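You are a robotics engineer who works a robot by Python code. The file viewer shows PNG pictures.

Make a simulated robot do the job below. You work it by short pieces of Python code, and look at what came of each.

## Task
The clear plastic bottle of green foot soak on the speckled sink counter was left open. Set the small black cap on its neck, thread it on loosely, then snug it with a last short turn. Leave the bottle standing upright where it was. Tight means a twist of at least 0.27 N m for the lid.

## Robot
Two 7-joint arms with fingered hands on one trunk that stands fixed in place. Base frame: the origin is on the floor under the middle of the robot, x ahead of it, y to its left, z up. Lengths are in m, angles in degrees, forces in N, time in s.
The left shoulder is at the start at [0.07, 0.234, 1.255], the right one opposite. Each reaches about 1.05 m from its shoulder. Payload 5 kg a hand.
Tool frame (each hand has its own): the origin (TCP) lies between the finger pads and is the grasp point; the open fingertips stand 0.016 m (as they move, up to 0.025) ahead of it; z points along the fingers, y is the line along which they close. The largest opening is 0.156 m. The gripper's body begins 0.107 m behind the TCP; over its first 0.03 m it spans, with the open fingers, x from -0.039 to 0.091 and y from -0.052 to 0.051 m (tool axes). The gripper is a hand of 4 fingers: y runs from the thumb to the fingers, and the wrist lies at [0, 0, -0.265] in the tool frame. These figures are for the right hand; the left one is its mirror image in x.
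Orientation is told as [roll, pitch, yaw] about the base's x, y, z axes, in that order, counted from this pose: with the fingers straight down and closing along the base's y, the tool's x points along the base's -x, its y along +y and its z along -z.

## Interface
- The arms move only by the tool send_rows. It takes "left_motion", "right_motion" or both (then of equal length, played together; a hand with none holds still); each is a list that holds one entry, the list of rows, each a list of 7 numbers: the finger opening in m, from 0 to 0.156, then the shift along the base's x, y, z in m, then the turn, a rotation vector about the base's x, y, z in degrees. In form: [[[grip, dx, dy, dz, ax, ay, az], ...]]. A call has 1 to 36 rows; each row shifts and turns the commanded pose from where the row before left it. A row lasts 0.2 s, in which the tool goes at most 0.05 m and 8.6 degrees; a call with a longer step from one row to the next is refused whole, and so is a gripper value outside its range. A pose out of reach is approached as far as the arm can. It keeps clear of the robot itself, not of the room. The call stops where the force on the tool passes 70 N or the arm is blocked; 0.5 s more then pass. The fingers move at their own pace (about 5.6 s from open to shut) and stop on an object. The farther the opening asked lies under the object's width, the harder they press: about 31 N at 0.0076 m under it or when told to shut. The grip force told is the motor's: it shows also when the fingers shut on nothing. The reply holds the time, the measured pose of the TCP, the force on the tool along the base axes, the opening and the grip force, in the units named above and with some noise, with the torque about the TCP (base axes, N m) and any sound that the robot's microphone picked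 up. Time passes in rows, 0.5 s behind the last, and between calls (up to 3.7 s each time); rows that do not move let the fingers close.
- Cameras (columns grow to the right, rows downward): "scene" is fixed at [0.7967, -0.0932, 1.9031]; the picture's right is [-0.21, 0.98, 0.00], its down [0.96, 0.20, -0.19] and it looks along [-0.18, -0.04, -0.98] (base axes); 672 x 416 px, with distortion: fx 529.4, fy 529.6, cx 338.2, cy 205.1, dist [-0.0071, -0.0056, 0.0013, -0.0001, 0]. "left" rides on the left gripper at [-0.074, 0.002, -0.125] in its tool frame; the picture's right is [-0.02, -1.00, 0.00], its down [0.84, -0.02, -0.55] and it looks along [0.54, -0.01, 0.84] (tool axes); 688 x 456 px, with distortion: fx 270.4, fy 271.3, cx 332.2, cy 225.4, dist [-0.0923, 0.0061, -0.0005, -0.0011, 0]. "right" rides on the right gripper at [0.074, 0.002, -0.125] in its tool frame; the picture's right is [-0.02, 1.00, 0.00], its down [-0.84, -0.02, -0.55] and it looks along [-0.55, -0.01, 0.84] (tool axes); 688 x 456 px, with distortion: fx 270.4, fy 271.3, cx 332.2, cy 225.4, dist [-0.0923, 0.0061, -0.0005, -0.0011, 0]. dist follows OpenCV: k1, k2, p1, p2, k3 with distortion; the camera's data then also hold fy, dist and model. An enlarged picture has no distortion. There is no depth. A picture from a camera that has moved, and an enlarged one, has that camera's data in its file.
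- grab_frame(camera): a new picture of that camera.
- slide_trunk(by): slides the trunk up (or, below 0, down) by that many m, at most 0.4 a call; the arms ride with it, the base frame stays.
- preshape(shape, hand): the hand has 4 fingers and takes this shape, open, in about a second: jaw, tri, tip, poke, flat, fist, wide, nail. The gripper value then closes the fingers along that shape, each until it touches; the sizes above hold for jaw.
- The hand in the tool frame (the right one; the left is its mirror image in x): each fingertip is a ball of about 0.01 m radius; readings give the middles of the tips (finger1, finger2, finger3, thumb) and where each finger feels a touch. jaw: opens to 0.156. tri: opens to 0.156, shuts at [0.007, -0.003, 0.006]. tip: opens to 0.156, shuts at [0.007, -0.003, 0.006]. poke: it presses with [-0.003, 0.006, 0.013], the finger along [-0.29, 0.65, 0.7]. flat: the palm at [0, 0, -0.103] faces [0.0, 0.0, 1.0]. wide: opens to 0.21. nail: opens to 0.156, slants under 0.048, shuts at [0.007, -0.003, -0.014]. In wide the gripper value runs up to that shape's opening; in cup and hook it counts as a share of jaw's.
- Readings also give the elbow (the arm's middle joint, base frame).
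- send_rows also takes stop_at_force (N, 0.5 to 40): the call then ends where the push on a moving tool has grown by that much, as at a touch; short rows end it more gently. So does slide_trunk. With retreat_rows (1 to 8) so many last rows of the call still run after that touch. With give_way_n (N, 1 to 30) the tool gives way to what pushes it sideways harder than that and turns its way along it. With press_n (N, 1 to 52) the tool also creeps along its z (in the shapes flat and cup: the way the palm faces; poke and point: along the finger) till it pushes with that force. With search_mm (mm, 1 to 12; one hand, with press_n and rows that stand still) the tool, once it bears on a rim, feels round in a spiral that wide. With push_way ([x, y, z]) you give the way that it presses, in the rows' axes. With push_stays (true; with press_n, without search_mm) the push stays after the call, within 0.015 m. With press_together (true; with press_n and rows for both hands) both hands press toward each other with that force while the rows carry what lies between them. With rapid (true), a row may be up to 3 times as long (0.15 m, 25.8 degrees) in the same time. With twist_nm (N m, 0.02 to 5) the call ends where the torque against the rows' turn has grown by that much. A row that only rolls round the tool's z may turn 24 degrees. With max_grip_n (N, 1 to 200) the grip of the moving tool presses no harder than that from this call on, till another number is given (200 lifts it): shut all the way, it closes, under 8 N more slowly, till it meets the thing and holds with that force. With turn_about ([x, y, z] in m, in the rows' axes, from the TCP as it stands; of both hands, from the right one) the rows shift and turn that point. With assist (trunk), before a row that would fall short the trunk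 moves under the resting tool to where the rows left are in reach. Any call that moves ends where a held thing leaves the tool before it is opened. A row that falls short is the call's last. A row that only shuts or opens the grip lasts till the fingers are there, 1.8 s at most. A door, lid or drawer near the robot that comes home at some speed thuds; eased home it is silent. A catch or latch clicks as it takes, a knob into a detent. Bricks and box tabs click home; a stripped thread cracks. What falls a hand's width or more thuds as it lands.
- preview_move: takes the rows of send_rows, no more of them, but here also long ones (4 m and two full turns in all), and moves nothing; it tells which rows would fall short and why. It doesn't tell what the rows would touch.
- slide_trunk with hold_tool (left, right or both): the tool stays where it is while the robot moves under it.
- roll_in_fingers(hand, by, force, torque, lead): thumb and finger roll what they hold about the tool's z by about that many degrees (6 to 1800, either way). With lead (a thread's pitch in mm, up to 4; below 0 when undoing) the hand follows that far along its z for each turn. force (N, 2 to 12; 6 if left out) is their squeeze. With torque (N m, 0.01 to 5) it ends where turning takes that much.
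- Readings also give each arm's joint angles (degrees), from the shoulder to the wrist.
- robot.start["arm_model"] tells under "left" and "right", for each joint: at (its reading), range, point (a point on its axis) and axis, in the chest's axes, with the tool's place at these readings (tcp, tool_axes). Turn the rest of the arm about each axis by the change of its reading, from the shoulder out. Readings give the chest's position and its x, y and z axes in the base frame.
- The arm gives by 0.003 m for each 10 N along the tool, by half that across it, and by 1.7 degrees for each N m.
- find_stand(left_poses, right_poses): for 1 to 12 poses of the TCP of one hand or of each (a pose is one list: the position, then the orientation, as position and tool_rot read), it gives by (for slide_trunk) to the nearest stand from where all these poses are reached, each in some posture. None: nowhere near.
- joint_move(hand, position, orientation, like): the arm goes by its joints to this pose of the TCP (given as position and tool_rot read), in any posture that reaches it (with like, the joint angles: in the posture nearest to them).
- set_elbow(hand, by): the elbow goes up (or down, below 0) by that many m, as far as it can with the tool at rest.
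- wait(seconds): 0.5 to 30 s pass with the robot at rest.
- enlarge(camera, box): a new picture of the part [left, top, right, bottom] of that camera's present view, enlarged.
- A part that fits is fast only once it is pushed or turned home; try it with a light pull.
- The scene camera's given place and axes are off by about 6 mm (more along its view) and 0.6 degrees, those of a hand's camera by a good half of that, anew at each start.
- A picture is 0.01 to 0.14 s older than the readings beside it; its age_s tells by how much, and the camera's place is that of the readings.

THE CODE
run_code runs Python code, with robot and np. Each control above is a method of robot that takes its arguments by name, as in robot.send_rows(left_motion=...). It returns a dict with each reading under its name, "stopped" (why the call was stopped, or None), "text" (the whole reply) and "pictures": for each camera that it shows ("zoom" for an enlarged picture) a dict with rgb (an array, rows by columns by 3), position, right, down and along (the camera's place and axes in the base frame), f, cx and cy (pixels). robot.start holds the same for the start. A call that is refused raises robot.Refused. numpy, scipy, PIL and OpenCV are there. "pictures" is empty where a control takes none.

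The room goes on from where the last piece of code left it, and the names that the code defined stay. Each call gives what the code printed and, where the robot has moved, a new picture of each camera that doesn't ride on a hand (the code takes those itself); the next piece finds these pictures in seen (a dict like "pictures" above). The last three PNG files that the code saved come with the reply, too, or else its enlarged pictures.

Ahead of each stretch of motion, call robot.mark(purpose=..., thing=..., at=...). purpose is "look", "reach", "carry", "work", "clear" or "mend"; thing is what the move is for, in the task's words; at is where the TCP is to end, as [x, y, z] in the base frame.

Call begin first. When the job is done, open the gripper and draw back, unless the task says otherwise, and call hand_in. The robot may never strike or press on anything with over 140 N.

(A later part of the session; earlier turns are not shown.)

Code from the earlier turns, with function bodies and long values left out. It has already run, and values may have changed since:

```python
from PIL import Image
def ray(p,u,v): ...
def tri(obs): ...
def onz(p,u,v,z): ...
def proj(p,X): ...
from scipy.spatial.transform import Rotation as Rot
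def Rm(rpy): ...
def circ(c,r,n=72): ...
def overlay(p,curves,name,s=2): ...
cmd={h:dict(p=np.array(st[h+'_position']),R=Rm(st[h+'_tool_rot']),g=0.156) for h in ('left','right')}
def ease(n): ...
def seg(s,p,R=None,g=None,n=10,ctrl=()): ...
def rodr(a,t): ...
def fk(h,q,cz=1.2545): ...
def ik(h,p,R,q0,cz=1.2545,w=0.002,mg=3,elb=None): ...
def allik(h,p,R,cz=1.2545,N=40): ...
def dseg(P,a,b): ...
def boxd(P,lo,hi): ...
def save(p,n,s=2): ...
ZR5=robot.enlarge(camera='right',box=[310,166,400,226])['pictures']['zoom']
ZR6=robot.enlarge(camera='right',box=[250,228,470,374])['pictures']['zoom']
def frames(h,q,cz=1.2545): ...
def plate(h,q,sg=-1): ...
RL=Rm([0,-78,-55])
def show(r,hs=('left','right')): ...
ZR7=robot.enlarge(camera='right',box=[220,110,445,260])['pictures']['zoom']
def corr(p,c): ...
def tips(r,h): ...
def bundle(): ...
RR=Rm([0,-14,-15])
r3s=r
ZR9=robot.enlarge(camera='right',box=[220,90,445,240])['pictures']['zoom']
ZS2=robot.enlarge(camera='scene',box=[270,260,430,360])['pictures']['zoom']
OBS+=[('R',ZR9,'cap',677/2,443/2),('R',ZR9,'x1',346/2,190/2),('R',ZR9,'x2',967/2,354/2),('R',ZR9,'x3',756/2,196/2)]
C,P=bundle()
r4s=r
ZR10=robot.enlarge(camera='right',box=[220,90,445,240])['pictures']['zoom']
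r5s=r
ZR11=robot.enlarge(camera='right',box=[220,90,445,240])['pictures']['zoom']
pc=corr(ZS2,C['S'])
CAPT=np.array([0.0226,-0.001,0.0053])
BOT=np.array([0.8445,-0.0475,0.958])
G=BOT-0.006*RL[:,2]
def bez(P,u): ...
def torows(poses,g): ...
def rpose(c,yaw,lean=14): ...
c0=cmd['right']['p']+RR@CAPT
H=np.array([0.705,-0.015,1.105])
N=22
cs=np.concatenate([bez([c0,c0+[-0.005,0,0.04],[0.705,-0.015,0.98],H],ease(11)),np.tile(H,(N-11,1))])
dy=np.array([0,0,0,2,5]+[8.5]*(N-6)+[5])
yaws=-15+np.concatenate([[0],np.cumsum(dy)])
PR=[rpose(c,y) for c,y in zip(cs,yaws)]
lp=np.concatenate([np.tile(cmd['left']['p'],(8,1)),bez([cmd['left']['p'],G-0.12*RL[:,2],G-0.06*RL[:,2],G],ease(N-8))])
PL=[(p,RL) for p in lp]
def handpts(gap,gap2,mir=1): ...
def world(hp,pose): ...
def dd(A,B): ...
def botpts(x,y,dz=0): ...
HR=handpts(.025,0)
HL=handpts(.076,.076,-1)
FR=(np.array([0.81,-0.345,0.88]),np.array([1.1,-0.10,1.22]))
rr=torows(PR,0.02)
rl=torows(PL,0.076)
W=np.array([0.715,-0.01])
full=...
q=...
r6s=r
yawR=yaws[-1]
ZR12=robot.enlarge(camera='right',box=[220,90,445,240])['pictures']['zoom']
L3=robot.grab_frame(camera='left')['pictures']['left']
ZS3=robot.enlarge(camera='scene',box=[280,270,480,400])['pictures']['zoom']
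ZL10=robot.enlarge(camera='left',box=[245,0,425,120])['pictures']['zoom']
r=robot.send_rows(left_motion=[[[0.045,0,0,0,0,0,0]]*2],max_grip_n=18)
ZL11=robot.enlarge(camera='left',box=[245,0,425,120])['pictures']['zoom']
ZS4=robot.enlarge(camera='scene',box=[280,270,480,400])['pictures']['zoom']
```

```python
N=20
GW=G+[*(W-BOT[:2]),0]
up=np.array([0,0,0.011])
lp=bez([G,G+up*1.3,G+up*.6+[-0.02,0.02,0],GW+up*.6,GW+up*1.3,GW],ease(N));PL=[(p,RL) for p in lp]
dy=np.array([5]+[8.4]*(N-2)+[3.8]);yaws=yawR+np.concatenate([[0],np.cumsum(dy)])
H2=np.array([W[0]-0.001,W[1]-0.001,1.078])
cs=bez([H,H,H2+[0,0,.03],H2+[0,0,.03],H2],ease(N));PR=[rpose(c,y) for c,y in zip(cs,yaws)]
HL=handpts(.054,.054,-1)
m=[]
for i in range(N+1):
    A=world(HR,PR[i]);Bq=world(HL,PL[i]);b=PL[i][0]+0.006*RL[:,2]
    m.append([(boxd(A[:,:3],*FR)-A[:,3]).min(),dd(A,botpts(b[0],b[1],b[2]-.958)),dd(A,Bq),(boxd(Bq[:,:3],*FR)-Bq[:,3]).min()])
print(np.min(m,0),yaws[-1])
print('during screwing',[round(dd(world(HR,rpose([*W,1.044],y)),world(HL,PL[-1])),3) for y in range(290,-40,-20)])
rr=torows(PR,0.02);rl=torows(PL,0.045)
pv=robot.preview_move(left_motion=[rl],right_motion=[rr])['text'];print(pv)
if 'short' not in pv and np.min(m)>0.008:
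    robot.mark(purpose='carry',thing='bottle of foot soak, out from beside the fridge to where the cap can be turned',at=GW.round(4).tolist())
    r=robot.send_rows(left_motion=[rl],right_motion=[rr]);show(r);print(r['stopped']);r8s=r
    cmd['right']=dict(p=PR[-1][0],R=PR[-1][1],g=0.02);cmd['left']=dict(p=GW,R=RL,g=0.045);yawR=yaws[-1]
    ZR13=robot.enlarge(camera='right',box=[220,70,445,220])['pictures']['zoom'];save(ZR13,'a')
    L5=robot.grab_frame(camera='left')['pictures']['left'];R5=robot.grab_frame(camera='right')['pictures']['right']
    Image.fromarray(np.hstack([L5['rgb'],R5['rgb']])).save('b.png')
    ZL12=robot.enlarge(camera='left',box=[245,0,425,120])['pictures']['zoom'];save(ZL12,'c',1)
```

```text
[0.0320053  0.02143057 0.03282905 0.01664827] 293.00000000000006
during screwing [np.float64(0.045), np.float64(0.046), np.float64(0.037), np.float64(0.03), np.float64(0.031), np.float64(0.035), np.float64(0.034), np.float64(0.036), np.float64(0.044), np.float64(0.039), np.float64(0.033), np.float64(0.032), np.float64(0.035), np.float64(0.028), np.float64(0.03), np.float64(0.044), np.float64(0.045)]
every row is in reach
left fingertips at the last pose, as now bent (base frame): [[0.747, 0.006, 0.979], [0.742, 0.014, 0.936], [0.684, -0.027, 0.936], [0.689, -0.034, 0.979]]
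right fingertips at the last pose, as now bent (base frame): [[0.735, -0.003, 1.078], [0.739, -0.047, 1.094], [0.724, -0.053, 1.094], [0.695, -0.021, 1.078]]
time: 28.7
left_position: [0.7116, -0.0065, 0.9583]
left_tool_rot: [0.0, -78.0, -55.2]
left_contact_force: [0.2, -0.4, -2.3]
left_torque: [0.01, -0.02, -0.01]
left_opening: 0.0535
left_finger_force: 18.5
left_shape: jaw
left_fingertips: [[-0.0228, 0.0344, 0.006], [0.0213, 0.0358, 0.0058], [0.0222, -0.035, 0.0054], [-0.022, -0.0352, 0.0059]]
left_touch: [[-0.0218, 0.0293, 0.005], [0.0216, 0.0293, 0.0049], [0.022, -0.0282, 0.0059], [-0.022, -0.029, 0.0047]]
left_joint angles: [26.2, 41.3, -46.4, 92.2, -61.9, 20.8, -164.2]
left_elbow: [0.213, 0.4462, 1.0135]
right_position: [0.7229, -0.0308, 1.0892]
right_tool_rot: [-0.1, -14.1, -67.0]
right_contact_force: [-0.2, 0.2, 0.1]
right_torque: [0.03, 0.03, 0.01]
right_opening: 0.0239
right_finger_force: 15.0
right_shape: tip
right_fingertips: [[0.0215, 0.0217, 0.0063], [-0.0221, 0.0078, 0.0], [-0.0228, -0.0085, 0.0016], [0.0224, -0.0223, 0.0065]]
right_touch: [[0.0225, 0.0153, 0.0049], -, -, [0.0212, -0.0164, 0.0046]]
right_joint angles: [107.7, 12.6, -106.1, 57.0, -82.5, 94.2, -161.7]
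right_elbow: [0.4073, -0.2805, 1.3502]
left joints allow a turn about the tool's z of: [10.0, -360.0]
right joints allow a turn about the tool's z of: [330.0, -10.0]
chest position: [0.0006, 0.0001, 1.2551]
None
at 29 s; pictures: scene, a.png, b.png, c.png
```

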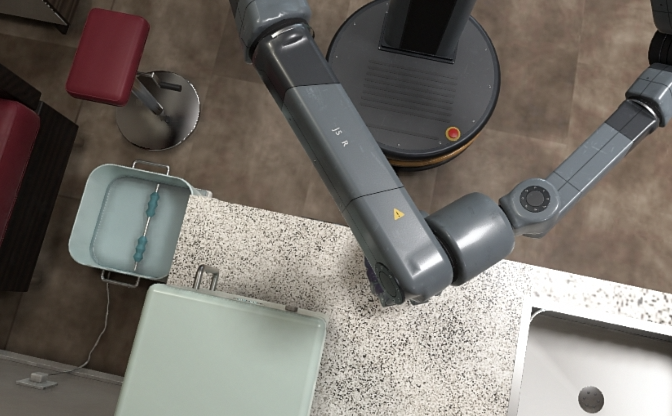

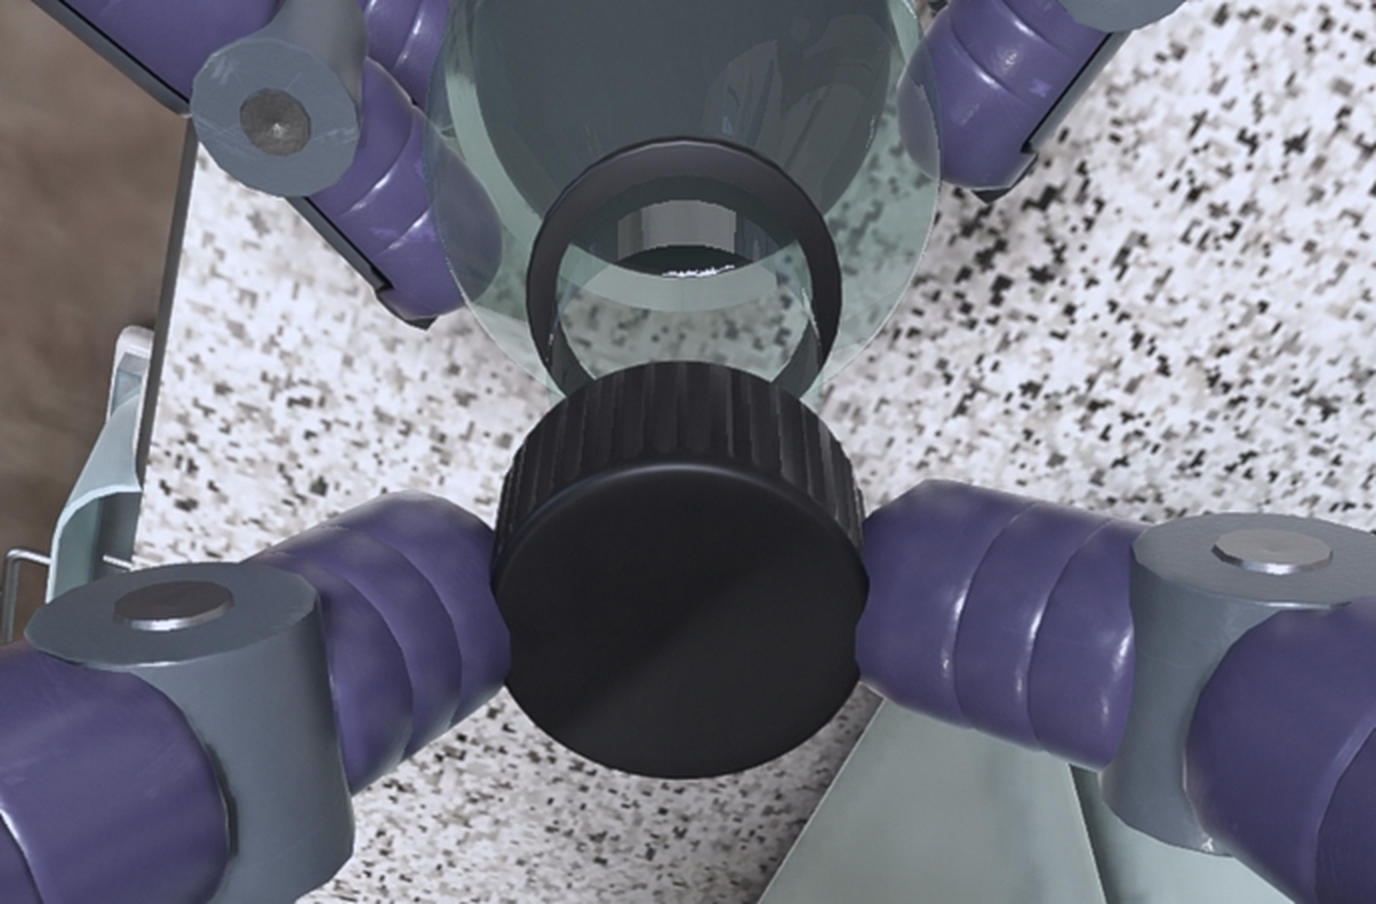

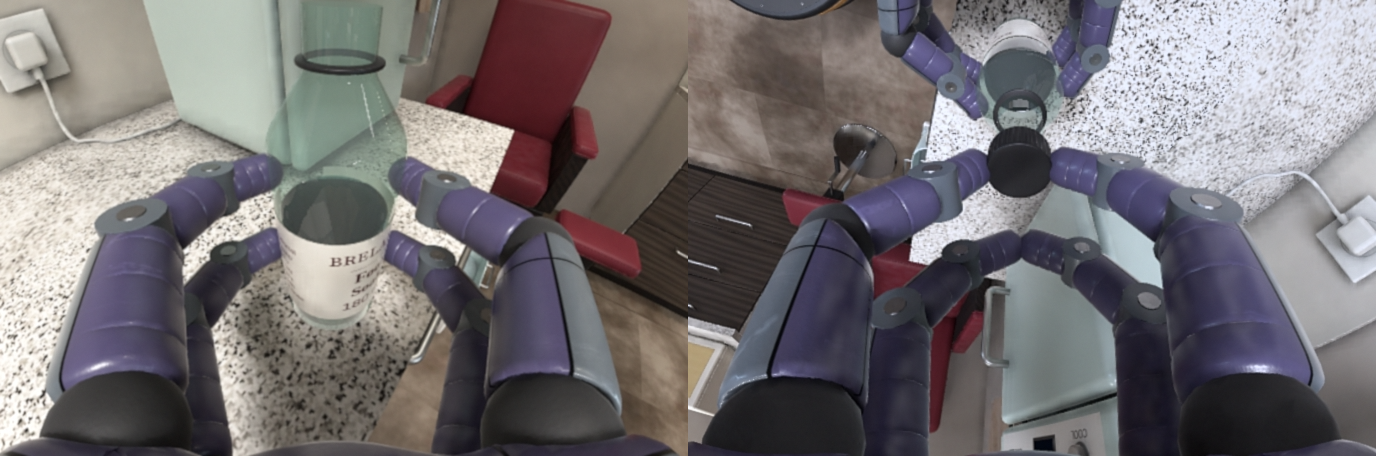

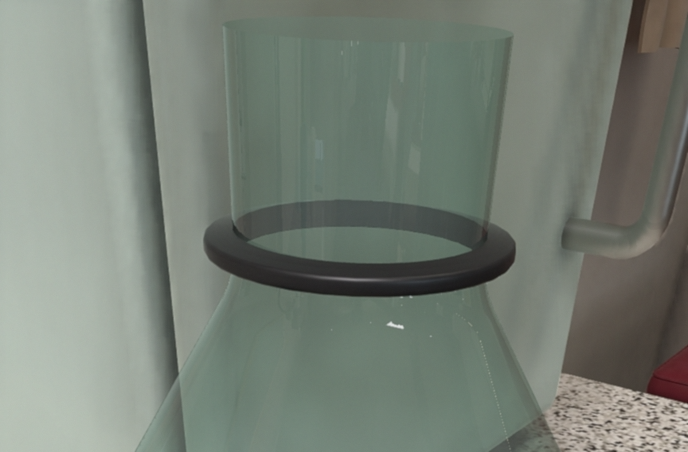

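```python
def fitc(p,uvs,z,s=2):
    X=np.array([ (lambda o,d:o+d*(z-o[2])/d[2])(*ray(p,(u+.5)/s-.5,(v+.5)/s-.5)) for u,v in uvs])[:,:2]
    A=np.c_[2*X,np.ones(len(X))];k=np.linalg.lstsq(A,(X**2).sum(1),rcond=None)[0]
    return k[:2].round(4),round(float(np.sqrt(k[2]+k[:2]@k[:2])),4)
OBS+=[('L',ZL10,'ring',342.5,241)]
C,P=bundle()
for k in C: print(k,C[k][:3].round(4),np.degrees(C[k][3:]).round(2))
print(P['ring'],P['cap'])
ringpts=[(528,290),(842,290),(685,137),(575,184),(795,183),(545,365),(826,362)]
captop=[(680,453),(680,778),(494,600),(866,600),(530,715),(830,715),(550,500),(810,500)]
for nm,p in (('corr',corr(ZR13,C['R'])),('raw',ZR13)):
    for dz in (0,0.004):
        print(nm,dz,'ring',fitc(p,ringpts,1.0305+dz),'cap',fitc(p,captop,1.080+dz))
pl=corr(ZL12,C['L']);pr=corr(ZR13,C['R'])
print(tri([(pl,359.5,245),(pr,342.5,146.5)]))
cr,_=fitc(pr,ringpts,1.0305);cc,_=fitc(pr,captop,1.080)
overlay(pr,[circ([*cr,1.0305],.016),circ([*cc,1.080],.0155),circ([*cc,1.0656],.0158)],'a.png')
overlay(pl,[circ([*cr,1.0305],.016),circ([*cr,1.048],.013)],'b.png')
```

```text
res [0.9 0.9 2.1 3.8 0.5 1.  1.2 2.5 2.1 0.7 0.5 1.9 1.2 2.  0.9 2.1 0.9 2.  0.7 1.1 1.2 1.7 1.5 0.4 1.1 0.2 1.1 0.4 0.2 1.  0.1 0.2]
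S [-0.0039 -0.004   0.0052] [-0.32  0.71  0.89]
L [ 0.0002 -0.001   0.0071] [ 0.53 -0.42 -0.17]
R [-0.0008  0.0019  0.0104] [0.38 0.45 1.01]
[ 0.84443757 -0.04720172  1.03080856] [ 0.75025653 -0.03896881  0.89476799]
corr 0 ring (array([ 0.7151, -0.0106]), 0.016) cap (array([ 0.7154, -0.0156]), 0.0157)
corr 0.004 ring (array([ 0.7144, -0.0089]), 0.0156) cap (array([ 0.7143, -0.013 ]), 0.0151)
raw 0 ring (array([ 0.7117, -0.0065]), 0.0167) cap (array([ 0.7134, -0.0125]), 0.0167)
raw 0.004 ring (array([ 0.711 , -0.0048]), 0.0163) cap (array([ 0.7123, -0.0098]), 0.0161)
(array([ 0.7142, -0.0102,  1.0301]), [0.0007, 0.0007])
at 29 s; pictures: a.png, b.png
```

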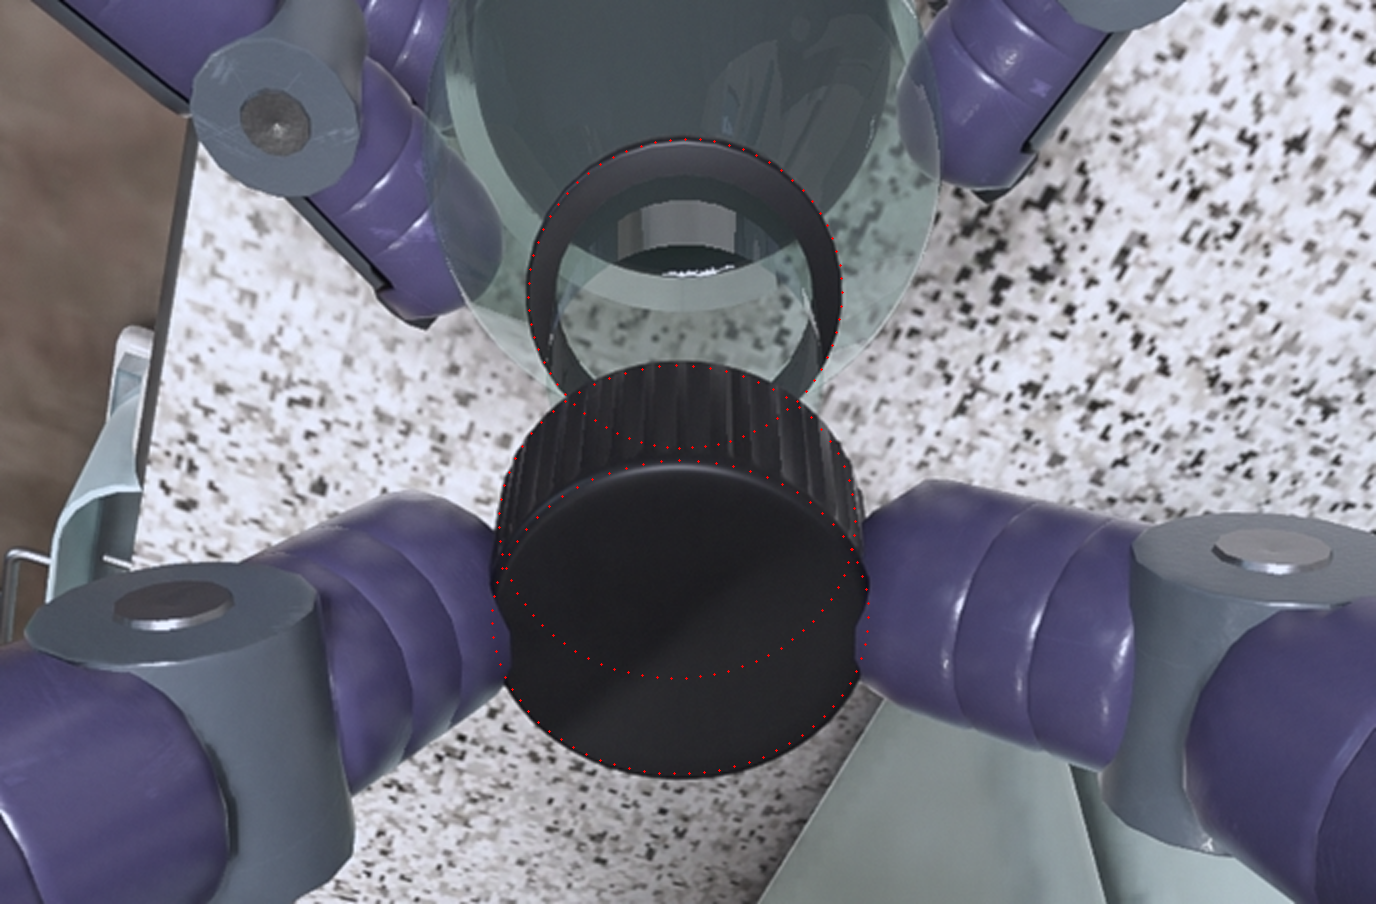

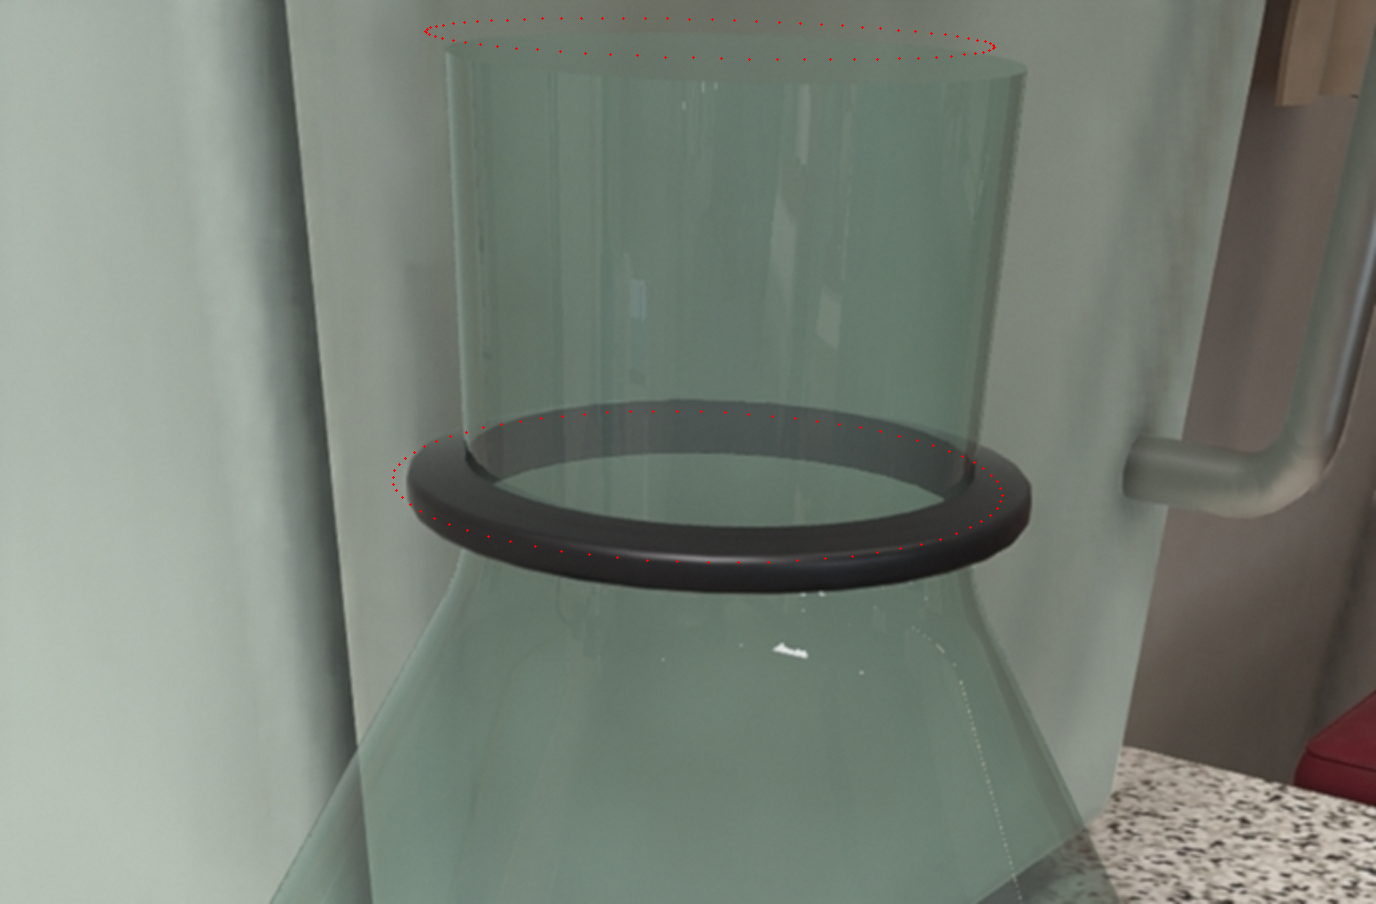

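```python
for nm,p,rs in (('9',ZR9,r3s),('10',ZR10,r4s),('11',ZR11,r5s),('12',ZR12,r6s),('13',ZR13,r8s)):
    R=Rm(rs['right_tool_rot']);t=np.array(rs['right_position']);pc=corr(p,C['R'])
    print(nm,'cam in tool',(R.T@(p['position']-t)).round(4),(R.T@p['along']).round(4),p['f'],p['cx'],p['cy'],'pinch px',proj(pc,t+R@CAPT)*2,(t+R@CAPT).round(4))
print(fitc(corr(ZR10,C['R']),[(682,324),(682,650),(488,488),(877,488)],0.8945))
print(fitc(corr(ZR9,C['R']),[(677,283),(677,606),(488,443),(865,443)],0.8945))
print(fitc(corr(ZR7,C['R']),[(693,136),(693,391),(551,262),(835,262)],0.8945))
print(fitc(corr(ZR11,C['R']),[(680,335),(680,660),(488,480),(870,480)],0.8945))
print(fitc(corr(ZR5,C['R']),[(692,335),(688,673),(504,510),(880,495)],0.8945))
```

```text
9 cam in tool [ 0.0746  0.0011 -0.1242] [-0.5429 -0.0132  0.8397] 786.1 342.3 409.0 pinch px [[665.68447785 474.70790584]] [ 0.7495 -0.0395  0.8984]
10 cam in tool [ 0.0735  0.0005 -0.1236] [-0.5457 -0.0125  0.8378] 786.1 342.3 409.0 pinch px [[671.91812135 458.62257708]] [ 0.749  -0.0402  0.8933]
11 cam in tool [ 0.0737  0.0006 -0.1235] [-0.5462 -0.0131  0.8375] 786.1 342.3 409.0 pinch px [[672.17946496 459.6007388 ]] [ 0.7492 -0.0401  0.893 ]
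12 cam in tool [ 0.0735  0.0023 -0.1239] [-0.5438 -0.0135  0.8391] 786.1 342.3 409.0 pinch px [[651.39736929 461.29329687]] [ 0.7052 -0.0154  1.1045]
13 cam in tool [ 0.0739 -0.0001 -0.1244] [-0.5449 -0.0123  0.8384] 776.1 342.1 467.6 pinch px [[677.73685292 582.03814907]] [ 0.7139 -0.0122  1.0786]
(array([ 0.7523, -0.0404]), 0.0157)
(array([ 0.7507, -0.0389]), 0.0156)
(array([ 0.7513, -0.0391]), 0.0157)
(array([ 0.7531, -0.0408]), 0.0157)
(array([ 0.7529, -0.039 ]), 0.0158)
at 29 s; pictures: none, as the robot has not moved
```

```python
cR=H2+[-0.0003,0.0035,-0.0163]
p,R=rpose(cR,yawR)
rr,sr=seg(cmd['right'],p,R,0.02,4,ctrl=[p+[0,0,0.008]]);rl,sl=seg(cmd['left'],GW-[0,0,0.0007],n=4)
robot.mark(purpose='carry',thing='small black cap, onto the bottle neck',at=(p-[0,0,0.01]).round(4).tolist())
r=robot.send_rows(left_motion=[rl],right_motion=[rr]);show(r);print(r['stopped']);r9s=r
cmd['left'],cmd['right']=sl,sr
ZR14=robot.enlarge(camera='right',box=[270,105,400,191])['pictures']['zoom'];save(ZR14,'a')
ZL13=robot.enlarge(camera='left',box=[245,0,425,120])['pictures']['zoom'];save(ZL13,'b')
ZL14=robot.enlarge(camera='left',box=[0,0,688,200])['pictures']['zoom'];save(ZL14,'c')
```

```text
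time: 30.0
left_position: [0.7117, -0.0062, 0.9583]
left_tool_rot: [0.0, -78.0, -55.2]
left_contact_force: [0.1, -0.4, -2.5]
left_torque: [-0.01, 0.02, -0.02]
left_opening: 0.0535
left_finger_force: 18.3
left_shape: jaw
left_fingertips: [[-0.0228, 0.0344, 0.006], [0.0213, 0.0358, 0.0058], [0.0222, -0.035, 0.0054], [-0.022, -0.0352, 0.0059]]
left_touch: [[-0.0221, 0.0296, 0.005], [0.0219, 0.0284, 0.0051], [0.0218, -0.0282, 0.0055], [-0.0222, -0.0287, 0.0054]]
left_joint angles: [26.2, 41.3, -46.5, 92.3, -61.9, 20.7, -164.2]
left_elbow: [0.213, 0.4462, 1.0135]
right_position: [0.7242, -0.0278, 1.0724]
right_tool_rot: [-0.2, -14.1, -67.1]
right_contact_force: [-0.3, 0.4, 1.3]
right_torque: [0.0, -0.02, 0.02]
right_opening: 0.0239
right_finger_force: 15.2
right_shape: tip
right_fingertips: [[0.0215, 0.0217, 0.0063], [-0.0221, 0.0078, 0.0], [-0.0228, -0.0085, 0.0016], [0.0224, -0.0223, 0.0065]]
right_touch: [[0.022, 0.0162, 0.0048], -, -, [0.0211, -0.0154, 0.005]]
right_joint angles: [106.5, 12.2, -106.4, 57.0, -82.9, 93.2, -161.0]
right_elbow: [0.4073, -0.2791, 1.3455]
left joints allow a turn about the tool's z of: [10.0, -360.0]
right joints allow a turn about the tool's z of: [330.0, -10.0]
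chest position: [0.0011, 0.0011, 1.2536]
None
at 30 s; pictures: scene, a.png, b.png, c.png
```

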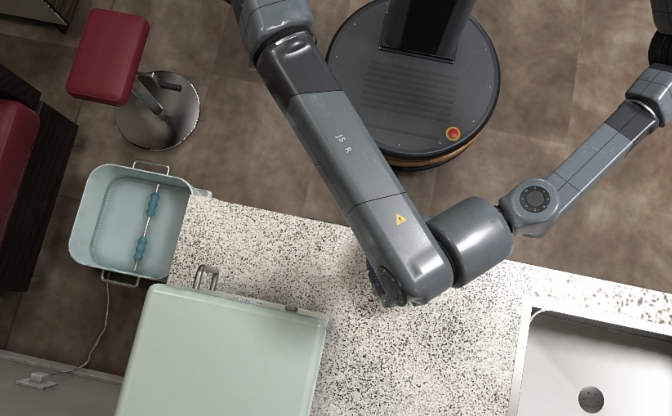

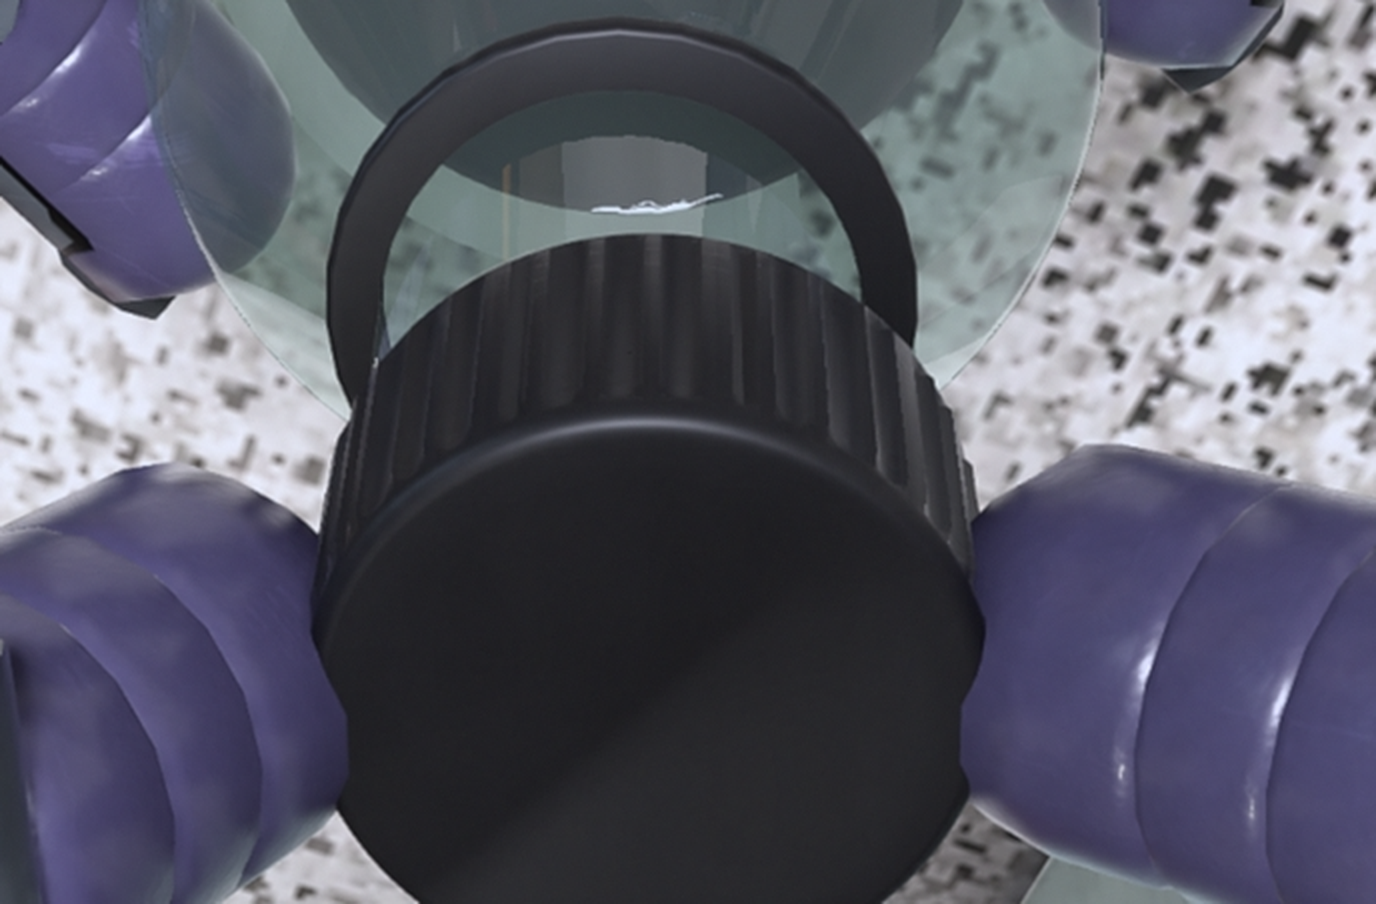

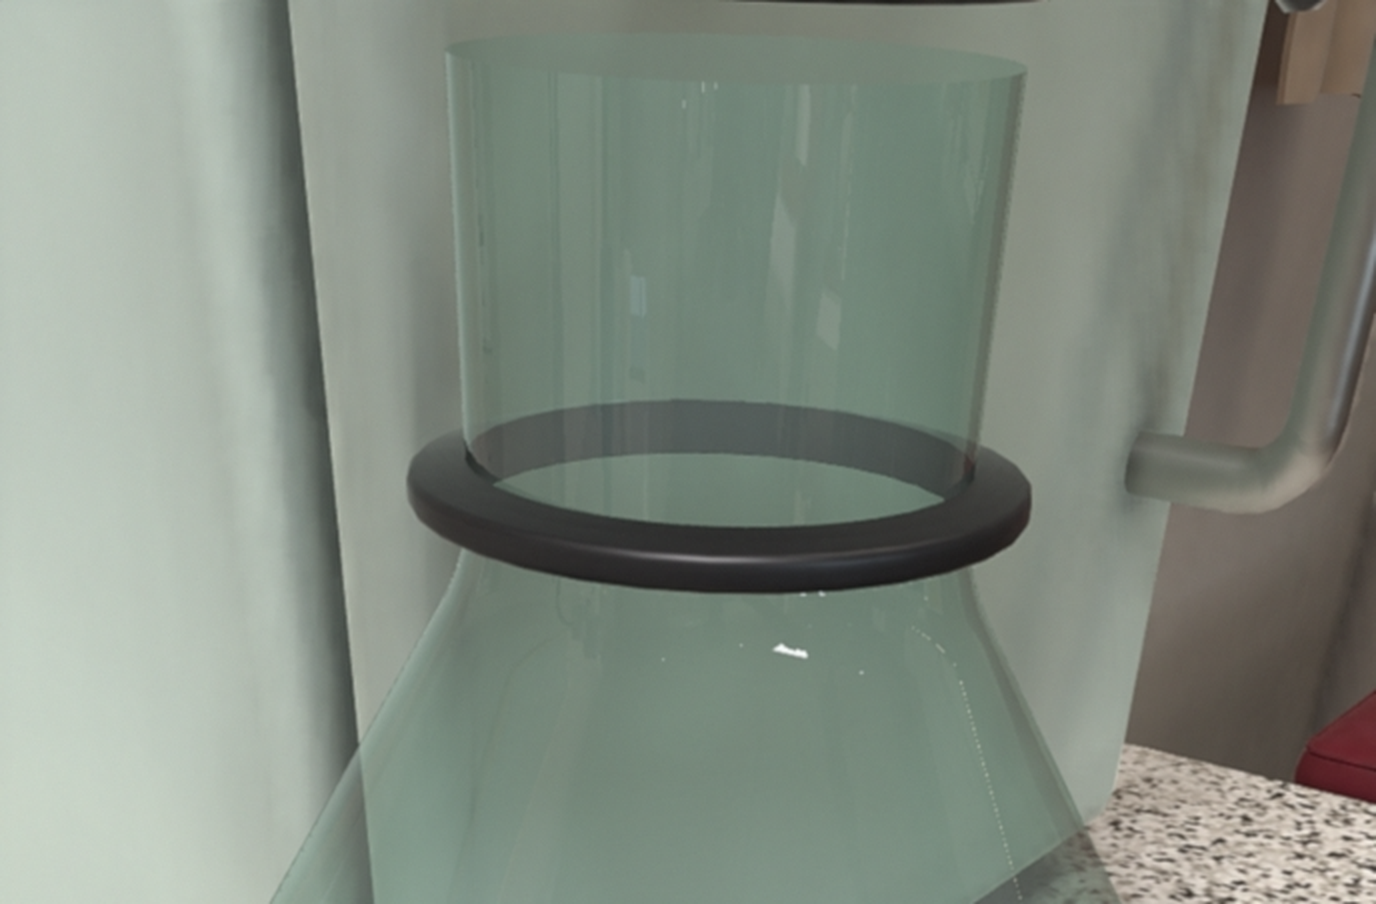

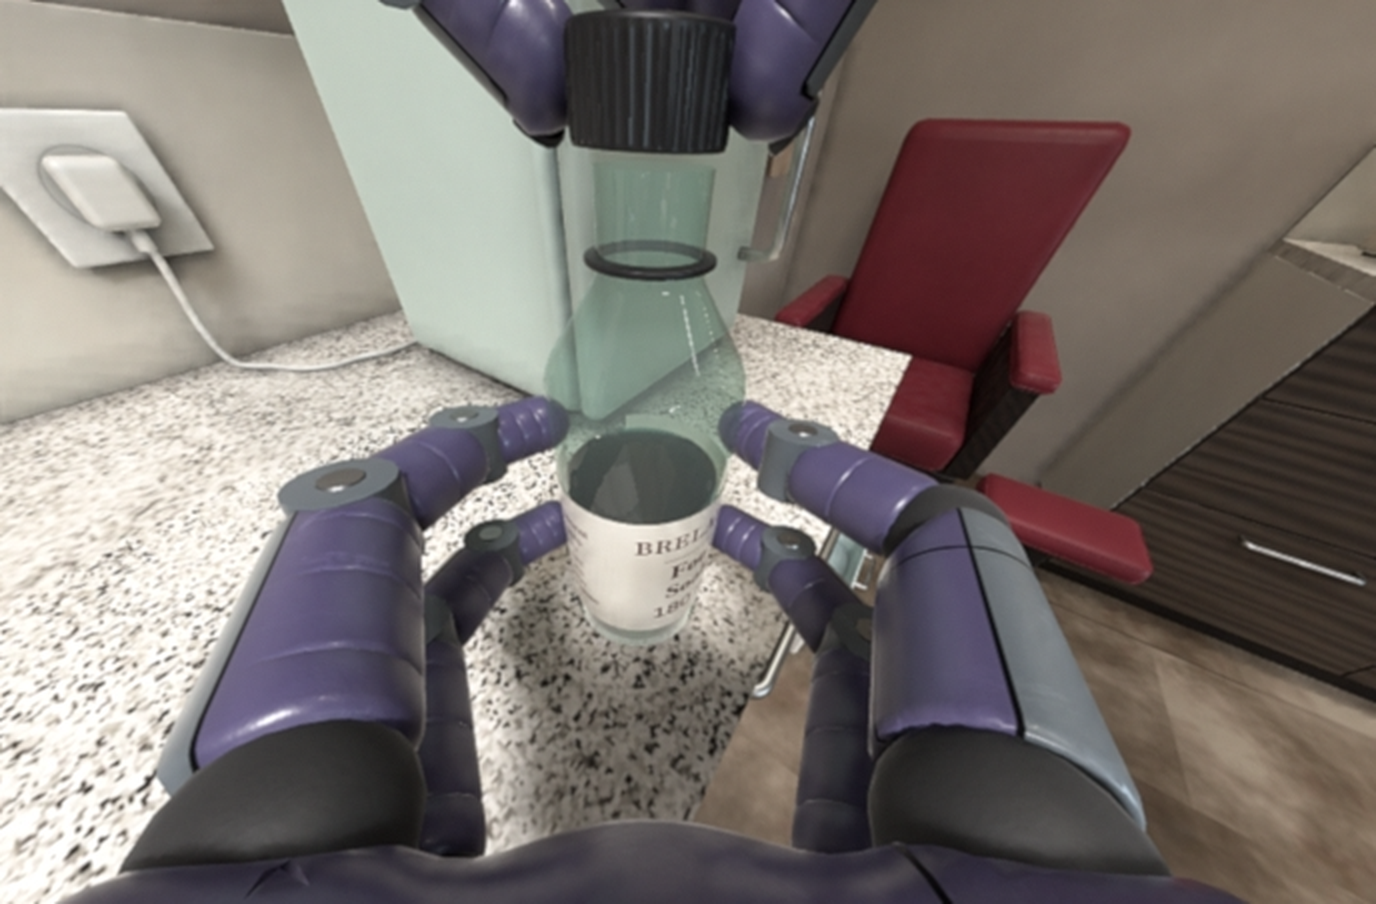

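```python
im=Image.fromarray(ZL14['rgb']).crop((250,0,400,150)).resize((1200,1200),Image.LANCZOS);im.save('c.png')
ring14=[(328,300),(917,290),(620,18),(390,125),(850,120),(500,42),(740,42),(345,390)]
capb14=[(650,234),(500,265),(800,266),(400,335),(900,333),(350,412),(950,408)]
for nm,pr,pl in (('corr',corr(ZR14,C['R']),corr(ZL14,C['L'])),('raw',ZR14,ZL14)):
    for zb in (1.048,1.050,1.052):
        print(nm,zb,'ring',fitc(pr,ring14,1.0296),'cap',fitc(pr,capb14,zb))
pr,pl=corr(ZR14,C['R']),corr(ZL14,C['L'])
def onplane(p,u,v,X,n):
    o,d=ray(p,u,v);return o+d*((X-o)@n)/(d@n)
n=np.array([0.574,-0.819,0]);X=np.array([0.7135,-0.009,1.03])
for nm,uv in dict(ringL=(584,259),ringR=(717,262),topL=(597,163),topR=(714,166),capL=(571,146),capR=(726,150)).items(): print(nm,onplane(pl,uv[0]/2-.25,uv[1]/2-.25,X,n).round(4))
```

```text
corr 1.048 ring (array([ 0.7148, -0.0097]), 0.016) cap (array([ 0.7167, -0.0117]), 0.0163)
corr 1.05 ring (array([ 0.7148, -0.0097]), 0.016) cap (array([ 0.7162, -0.0105]), 0.0161)
corr 1.052 ring (array([ 0.7148, -0.0097]), 0.016) cap (array([ 0.7157, -0.0094]), 0.0158)
raw 1.048 ring (array([ 0.7118, -0.0059]), 0.0167) cap (array([ 0.7143, -0.0081]), 0.0171)
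raw 1.05 ring (array([ 0.7118, -0.0059]), 0.0167) cap (array([ 0.7139, -0.0069]), 0.0169)
raw 1.052 ring (array([ 0.7118, -0.0059]), 0.0167) cap (array([ 0.7134, -0.0057]), 0.0166)
ringL [ 0.7262 -0.0001  1.0302]
ringR [ 0.6998 -0.0186  1.0303]
topL [ 0.7228 -0.0025  1.0478]
topR [ 0.7027 -0.0166  1.0478]
capL [0.7271 0.0005 1.0503]
capR [ 0.701  -0.0178  1.0504]
at 30 s; pictures: c.png
```

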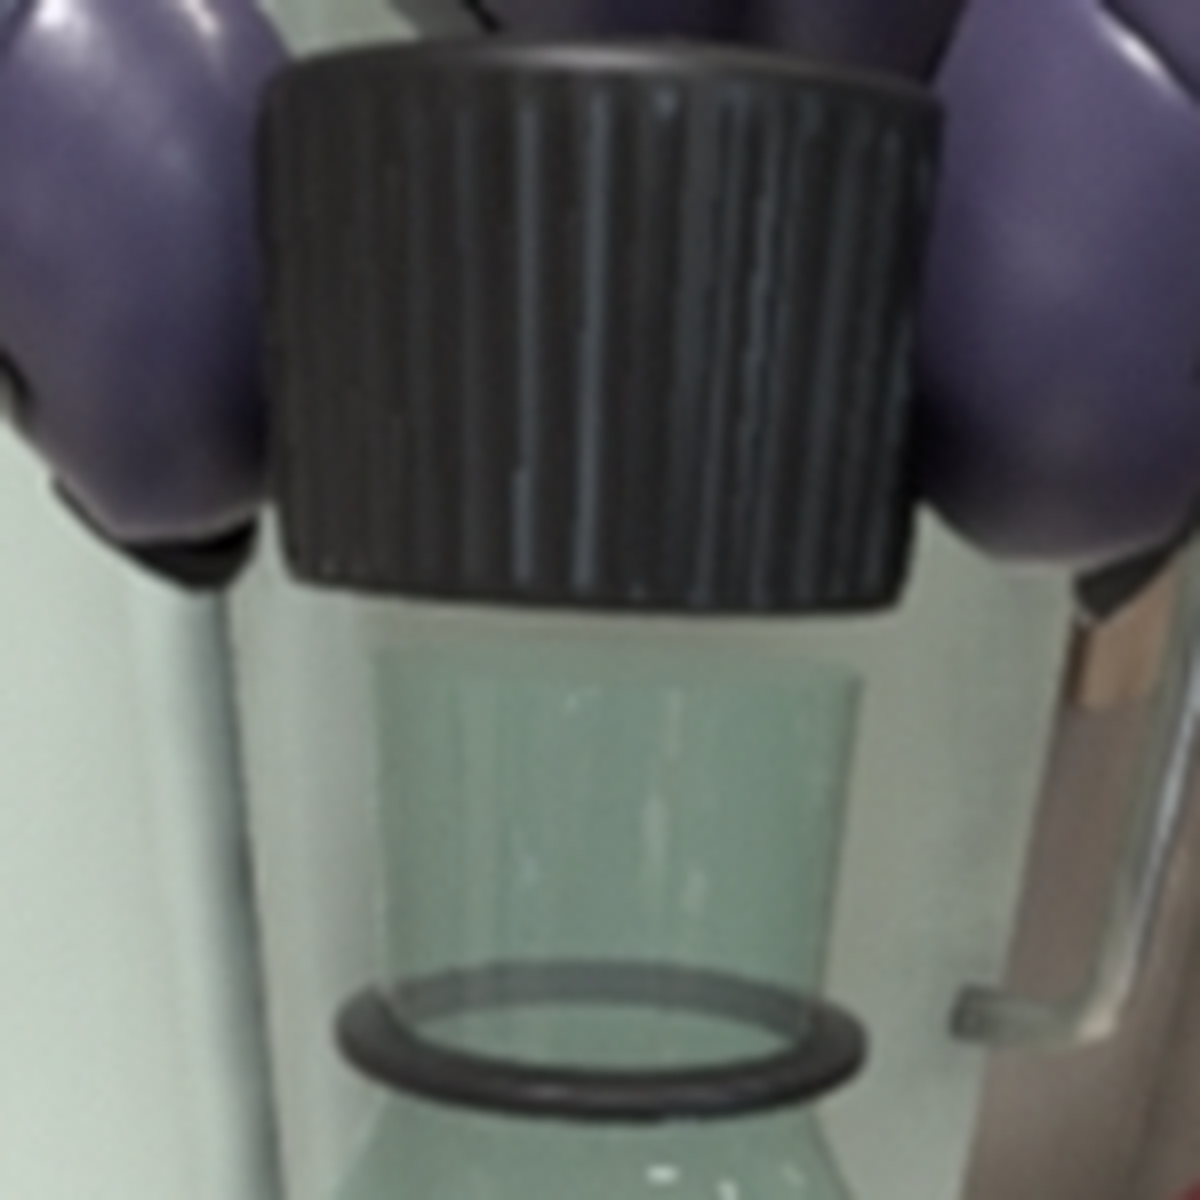

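```python
rr=[[0.02,-0.0015,-0.0001,-0.0005,0,0,0]]+[[0.02,0,0,-0.0012,0,0,0]]*13
rl=[[0.045,0,0,-0.0006,0,0,0]]+[[0.045,0,0,0,0,0,0]]*13
r=robot.send_rows(left_motion=[rl],right_motion=[rr],stop_at_force=3.5);show(r);r10s=r
def look2(tag=''):
    a=robot.enlarge(camera='right',box=[270,115,400,201])['pictures']['zoom'];save(a,'a',1)
    b=robot.enlarge(camera='left',box=[130,0,550,200])['pictures']['zoom'];save(b,'b')
    return a,b
ZR15,ZL15=look2()
```

```text
time: 33.4
left_position: [0.7119, -0.0062, 0.9579]
left_tool_rot: [0.2, -78.0, -55.2]
left_contact_force: [0.3, 0.0, -1.8]
left_torque: [0.0, -0.03, 0.0]
left_opening: 0.0535
left_finger_force: 18.0
left_shape: jaw
left_fingertips: [[-0.0228, 0.0344, 0.006], [0.0213, 0.0358, 0.0058], [0.0222, -0.035, 0.0054], [-0.022, -0.0352, 0.0059]]
left_touch: [[-0.0213, 0.0292, 0.0048], [0.0218, 0.0287, 0.0055], [0.0218, -0.0287, 0.0058], [-0.0217, -0.0292, 0.0047]]
left_joint angles: [26.1, 41.2, -46.4, 92.1, -61.9, 20.8, -164.3]
left_elbow: [0.2151, 0.4451, 1.0134]
right_position: [0.7207, -0.0266, 1.0598]
right_tool_rot: [-0.2, -14.0, -67.1]
right_contact_force: [0.5, 0.2, 2.4]
right_torque: [0.03, 0.05, -0.01]
right_opening: 0.0239
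right_finger_force: 15.3
right_shape: tip
right_fingertips: [[0.0215, 0.0217, 0.0063], [-0.0221, 0.0078, 0.0], [-0.0228, -0.0085, 0.0016], [0.0224, -0.0223, 0.0065]]
right_touch: [[0.022, 0.0167, 0.0049], -, -, [0.022, -0.0148, 0.0056]]
right_joint angles: [105.6, 12.5, -106.6, 57.7, -83.3, 92.3, -160.4]
right_elbow: [0.4088, -0.2773, 1.3413]
left joints allow a turn about the tool's z of: [10.0, -360.0]
right joints allow a turn about the tool's z of: [330.0, -10.0]
chest position: [0.0007, 0.001, 1.2536]
stopped in row 14 (right hand): the force on the tool changed by as much as was asked; the commanded pose now lies on the row's line, as far along as the tool got
at 33 s; pictures: scene, a.png, b.png
```

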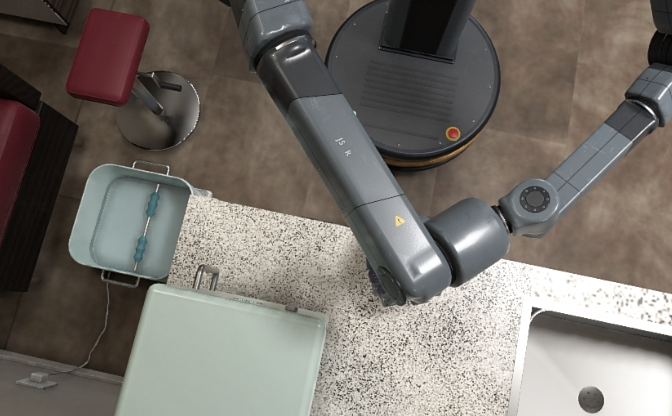

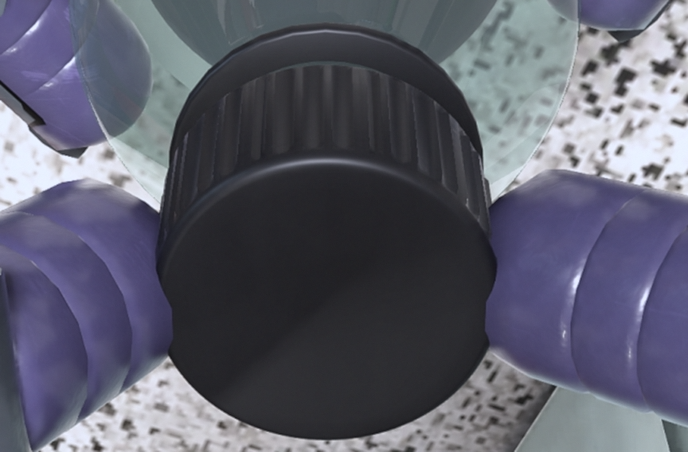

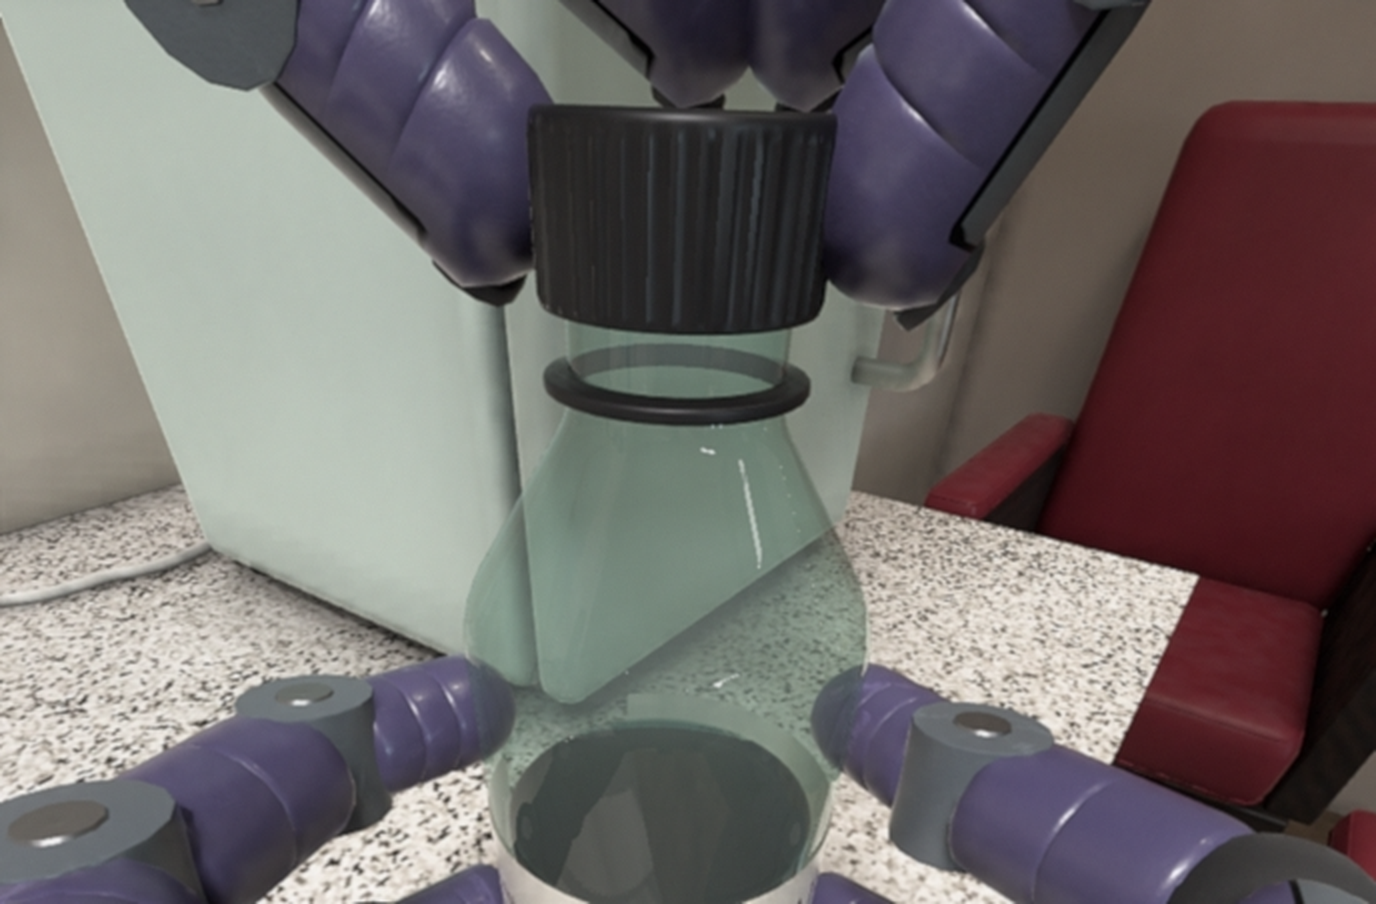

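```python
CAPT=np.array([0.0218,-0.0002,0.0052])
def state(r):
    R=Rm(r['right_tool_rot']);a=R@CAPT;F=np.array(r.get('right_mean force',r['right_contact_force']));T=np.array(r['right_torque'])
    print('cap centre',(np.array(r['right_position'])+a).round(4),'torque about cap',(T-np.cross(a,F)).round(3),'left torque',r['left_torque'])
    return a
a_=state(r)
robot.mark(purpose='work',thing='small black cap: thread it on loosely',at=rpose([0.7125,-0.0075,1.046],-20)[0].round(4).tolist())
rows=[[0.02,0,0,0,0,0,-d] for d in [4]+[8.4]*13]
r=robot.send_rows(right_motion=[rows],turn_about=a_.tolist(),press_n=4,push_way=[0,0,-1],twist_nm=0.16);show(r);a_=state(r);r11s=r
ZR16,ZL16=look2()
```

```text
cap centre [ 0.7128 -0.0084  1.0495] torque about cap [-0.016  0.036  0.001] left torque [0.0, -0.03, 0.0]
time: 36.7
left_position: [0.7117, -0.0068, 0.9579]
left_tool_rot: [0.5, -77.9, -55.6]
left_contact_force: [1.1, -1.5, -1.7]
left_torque: [0.09, 0.03, -0.06]
left_opening: 0.055
left_finger_force: 17.9
left_shape: jaw
left_fingertips: [[-0.0228, 0.0344, 0.006], [0.0213, 0.0358, 0.0058], [0.0222, -0.035, 0.0054], [-0.0216, -0.0352, 0.0044]]
left_touch: [[-0.0218, 0.029, 0.0042], [0.0219, 0.0288, 0.0053], [0.0221, -0.0289, 0.0065], [-0.0215, -0.0289, 0.0051]]
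left_joint angles: [26.4, 41.3, -46.6, 92.1, -62.1, 20.8, -164.1]
left_elbow: [0.2129, 0.4465, 1.0156]
right_position: [0.6939, -0.0087, 1.0575]
right_tool_rot: [0.1, -13.8, 179.9]
right_contact_force: [-0.8, 2.2, 2.5]
right_torque: [0.04, -0.07, 0.07]
right_opening: 0.0247
right_finger_force: 14.5
right_shape: tip
right_fingertips: [[0.0215, 0.0217, 0.0063], [-0.0221, 0.0078, 0.0], [-0.0228, -0.0085, 0.0016], [0.022, -0.0221, 0.0055]]
right_touch: [[0.0216, 0.0165, 0.0051], -, -, [0.0225, -0.0149, 0.0034]]
right_joint angles: [99.3, 10.1, -102.6, 43.5, -68.4, 100.9, -57.0]
right_elbow: [0.42, -0.2648, 1.3067]
right joints allow a turn about the tool's z of: [230.0, -110.0]
chest position: [0.0002, -0.0006, 1.2558]
cap centre [ 0.7138 -0.0085  1.0472] torque about cap [ 0.017 -0.028  0.026] left torque [0.09, 0.03, -0.06]
at 37 s; pictures: scene, a.png, b.png
```

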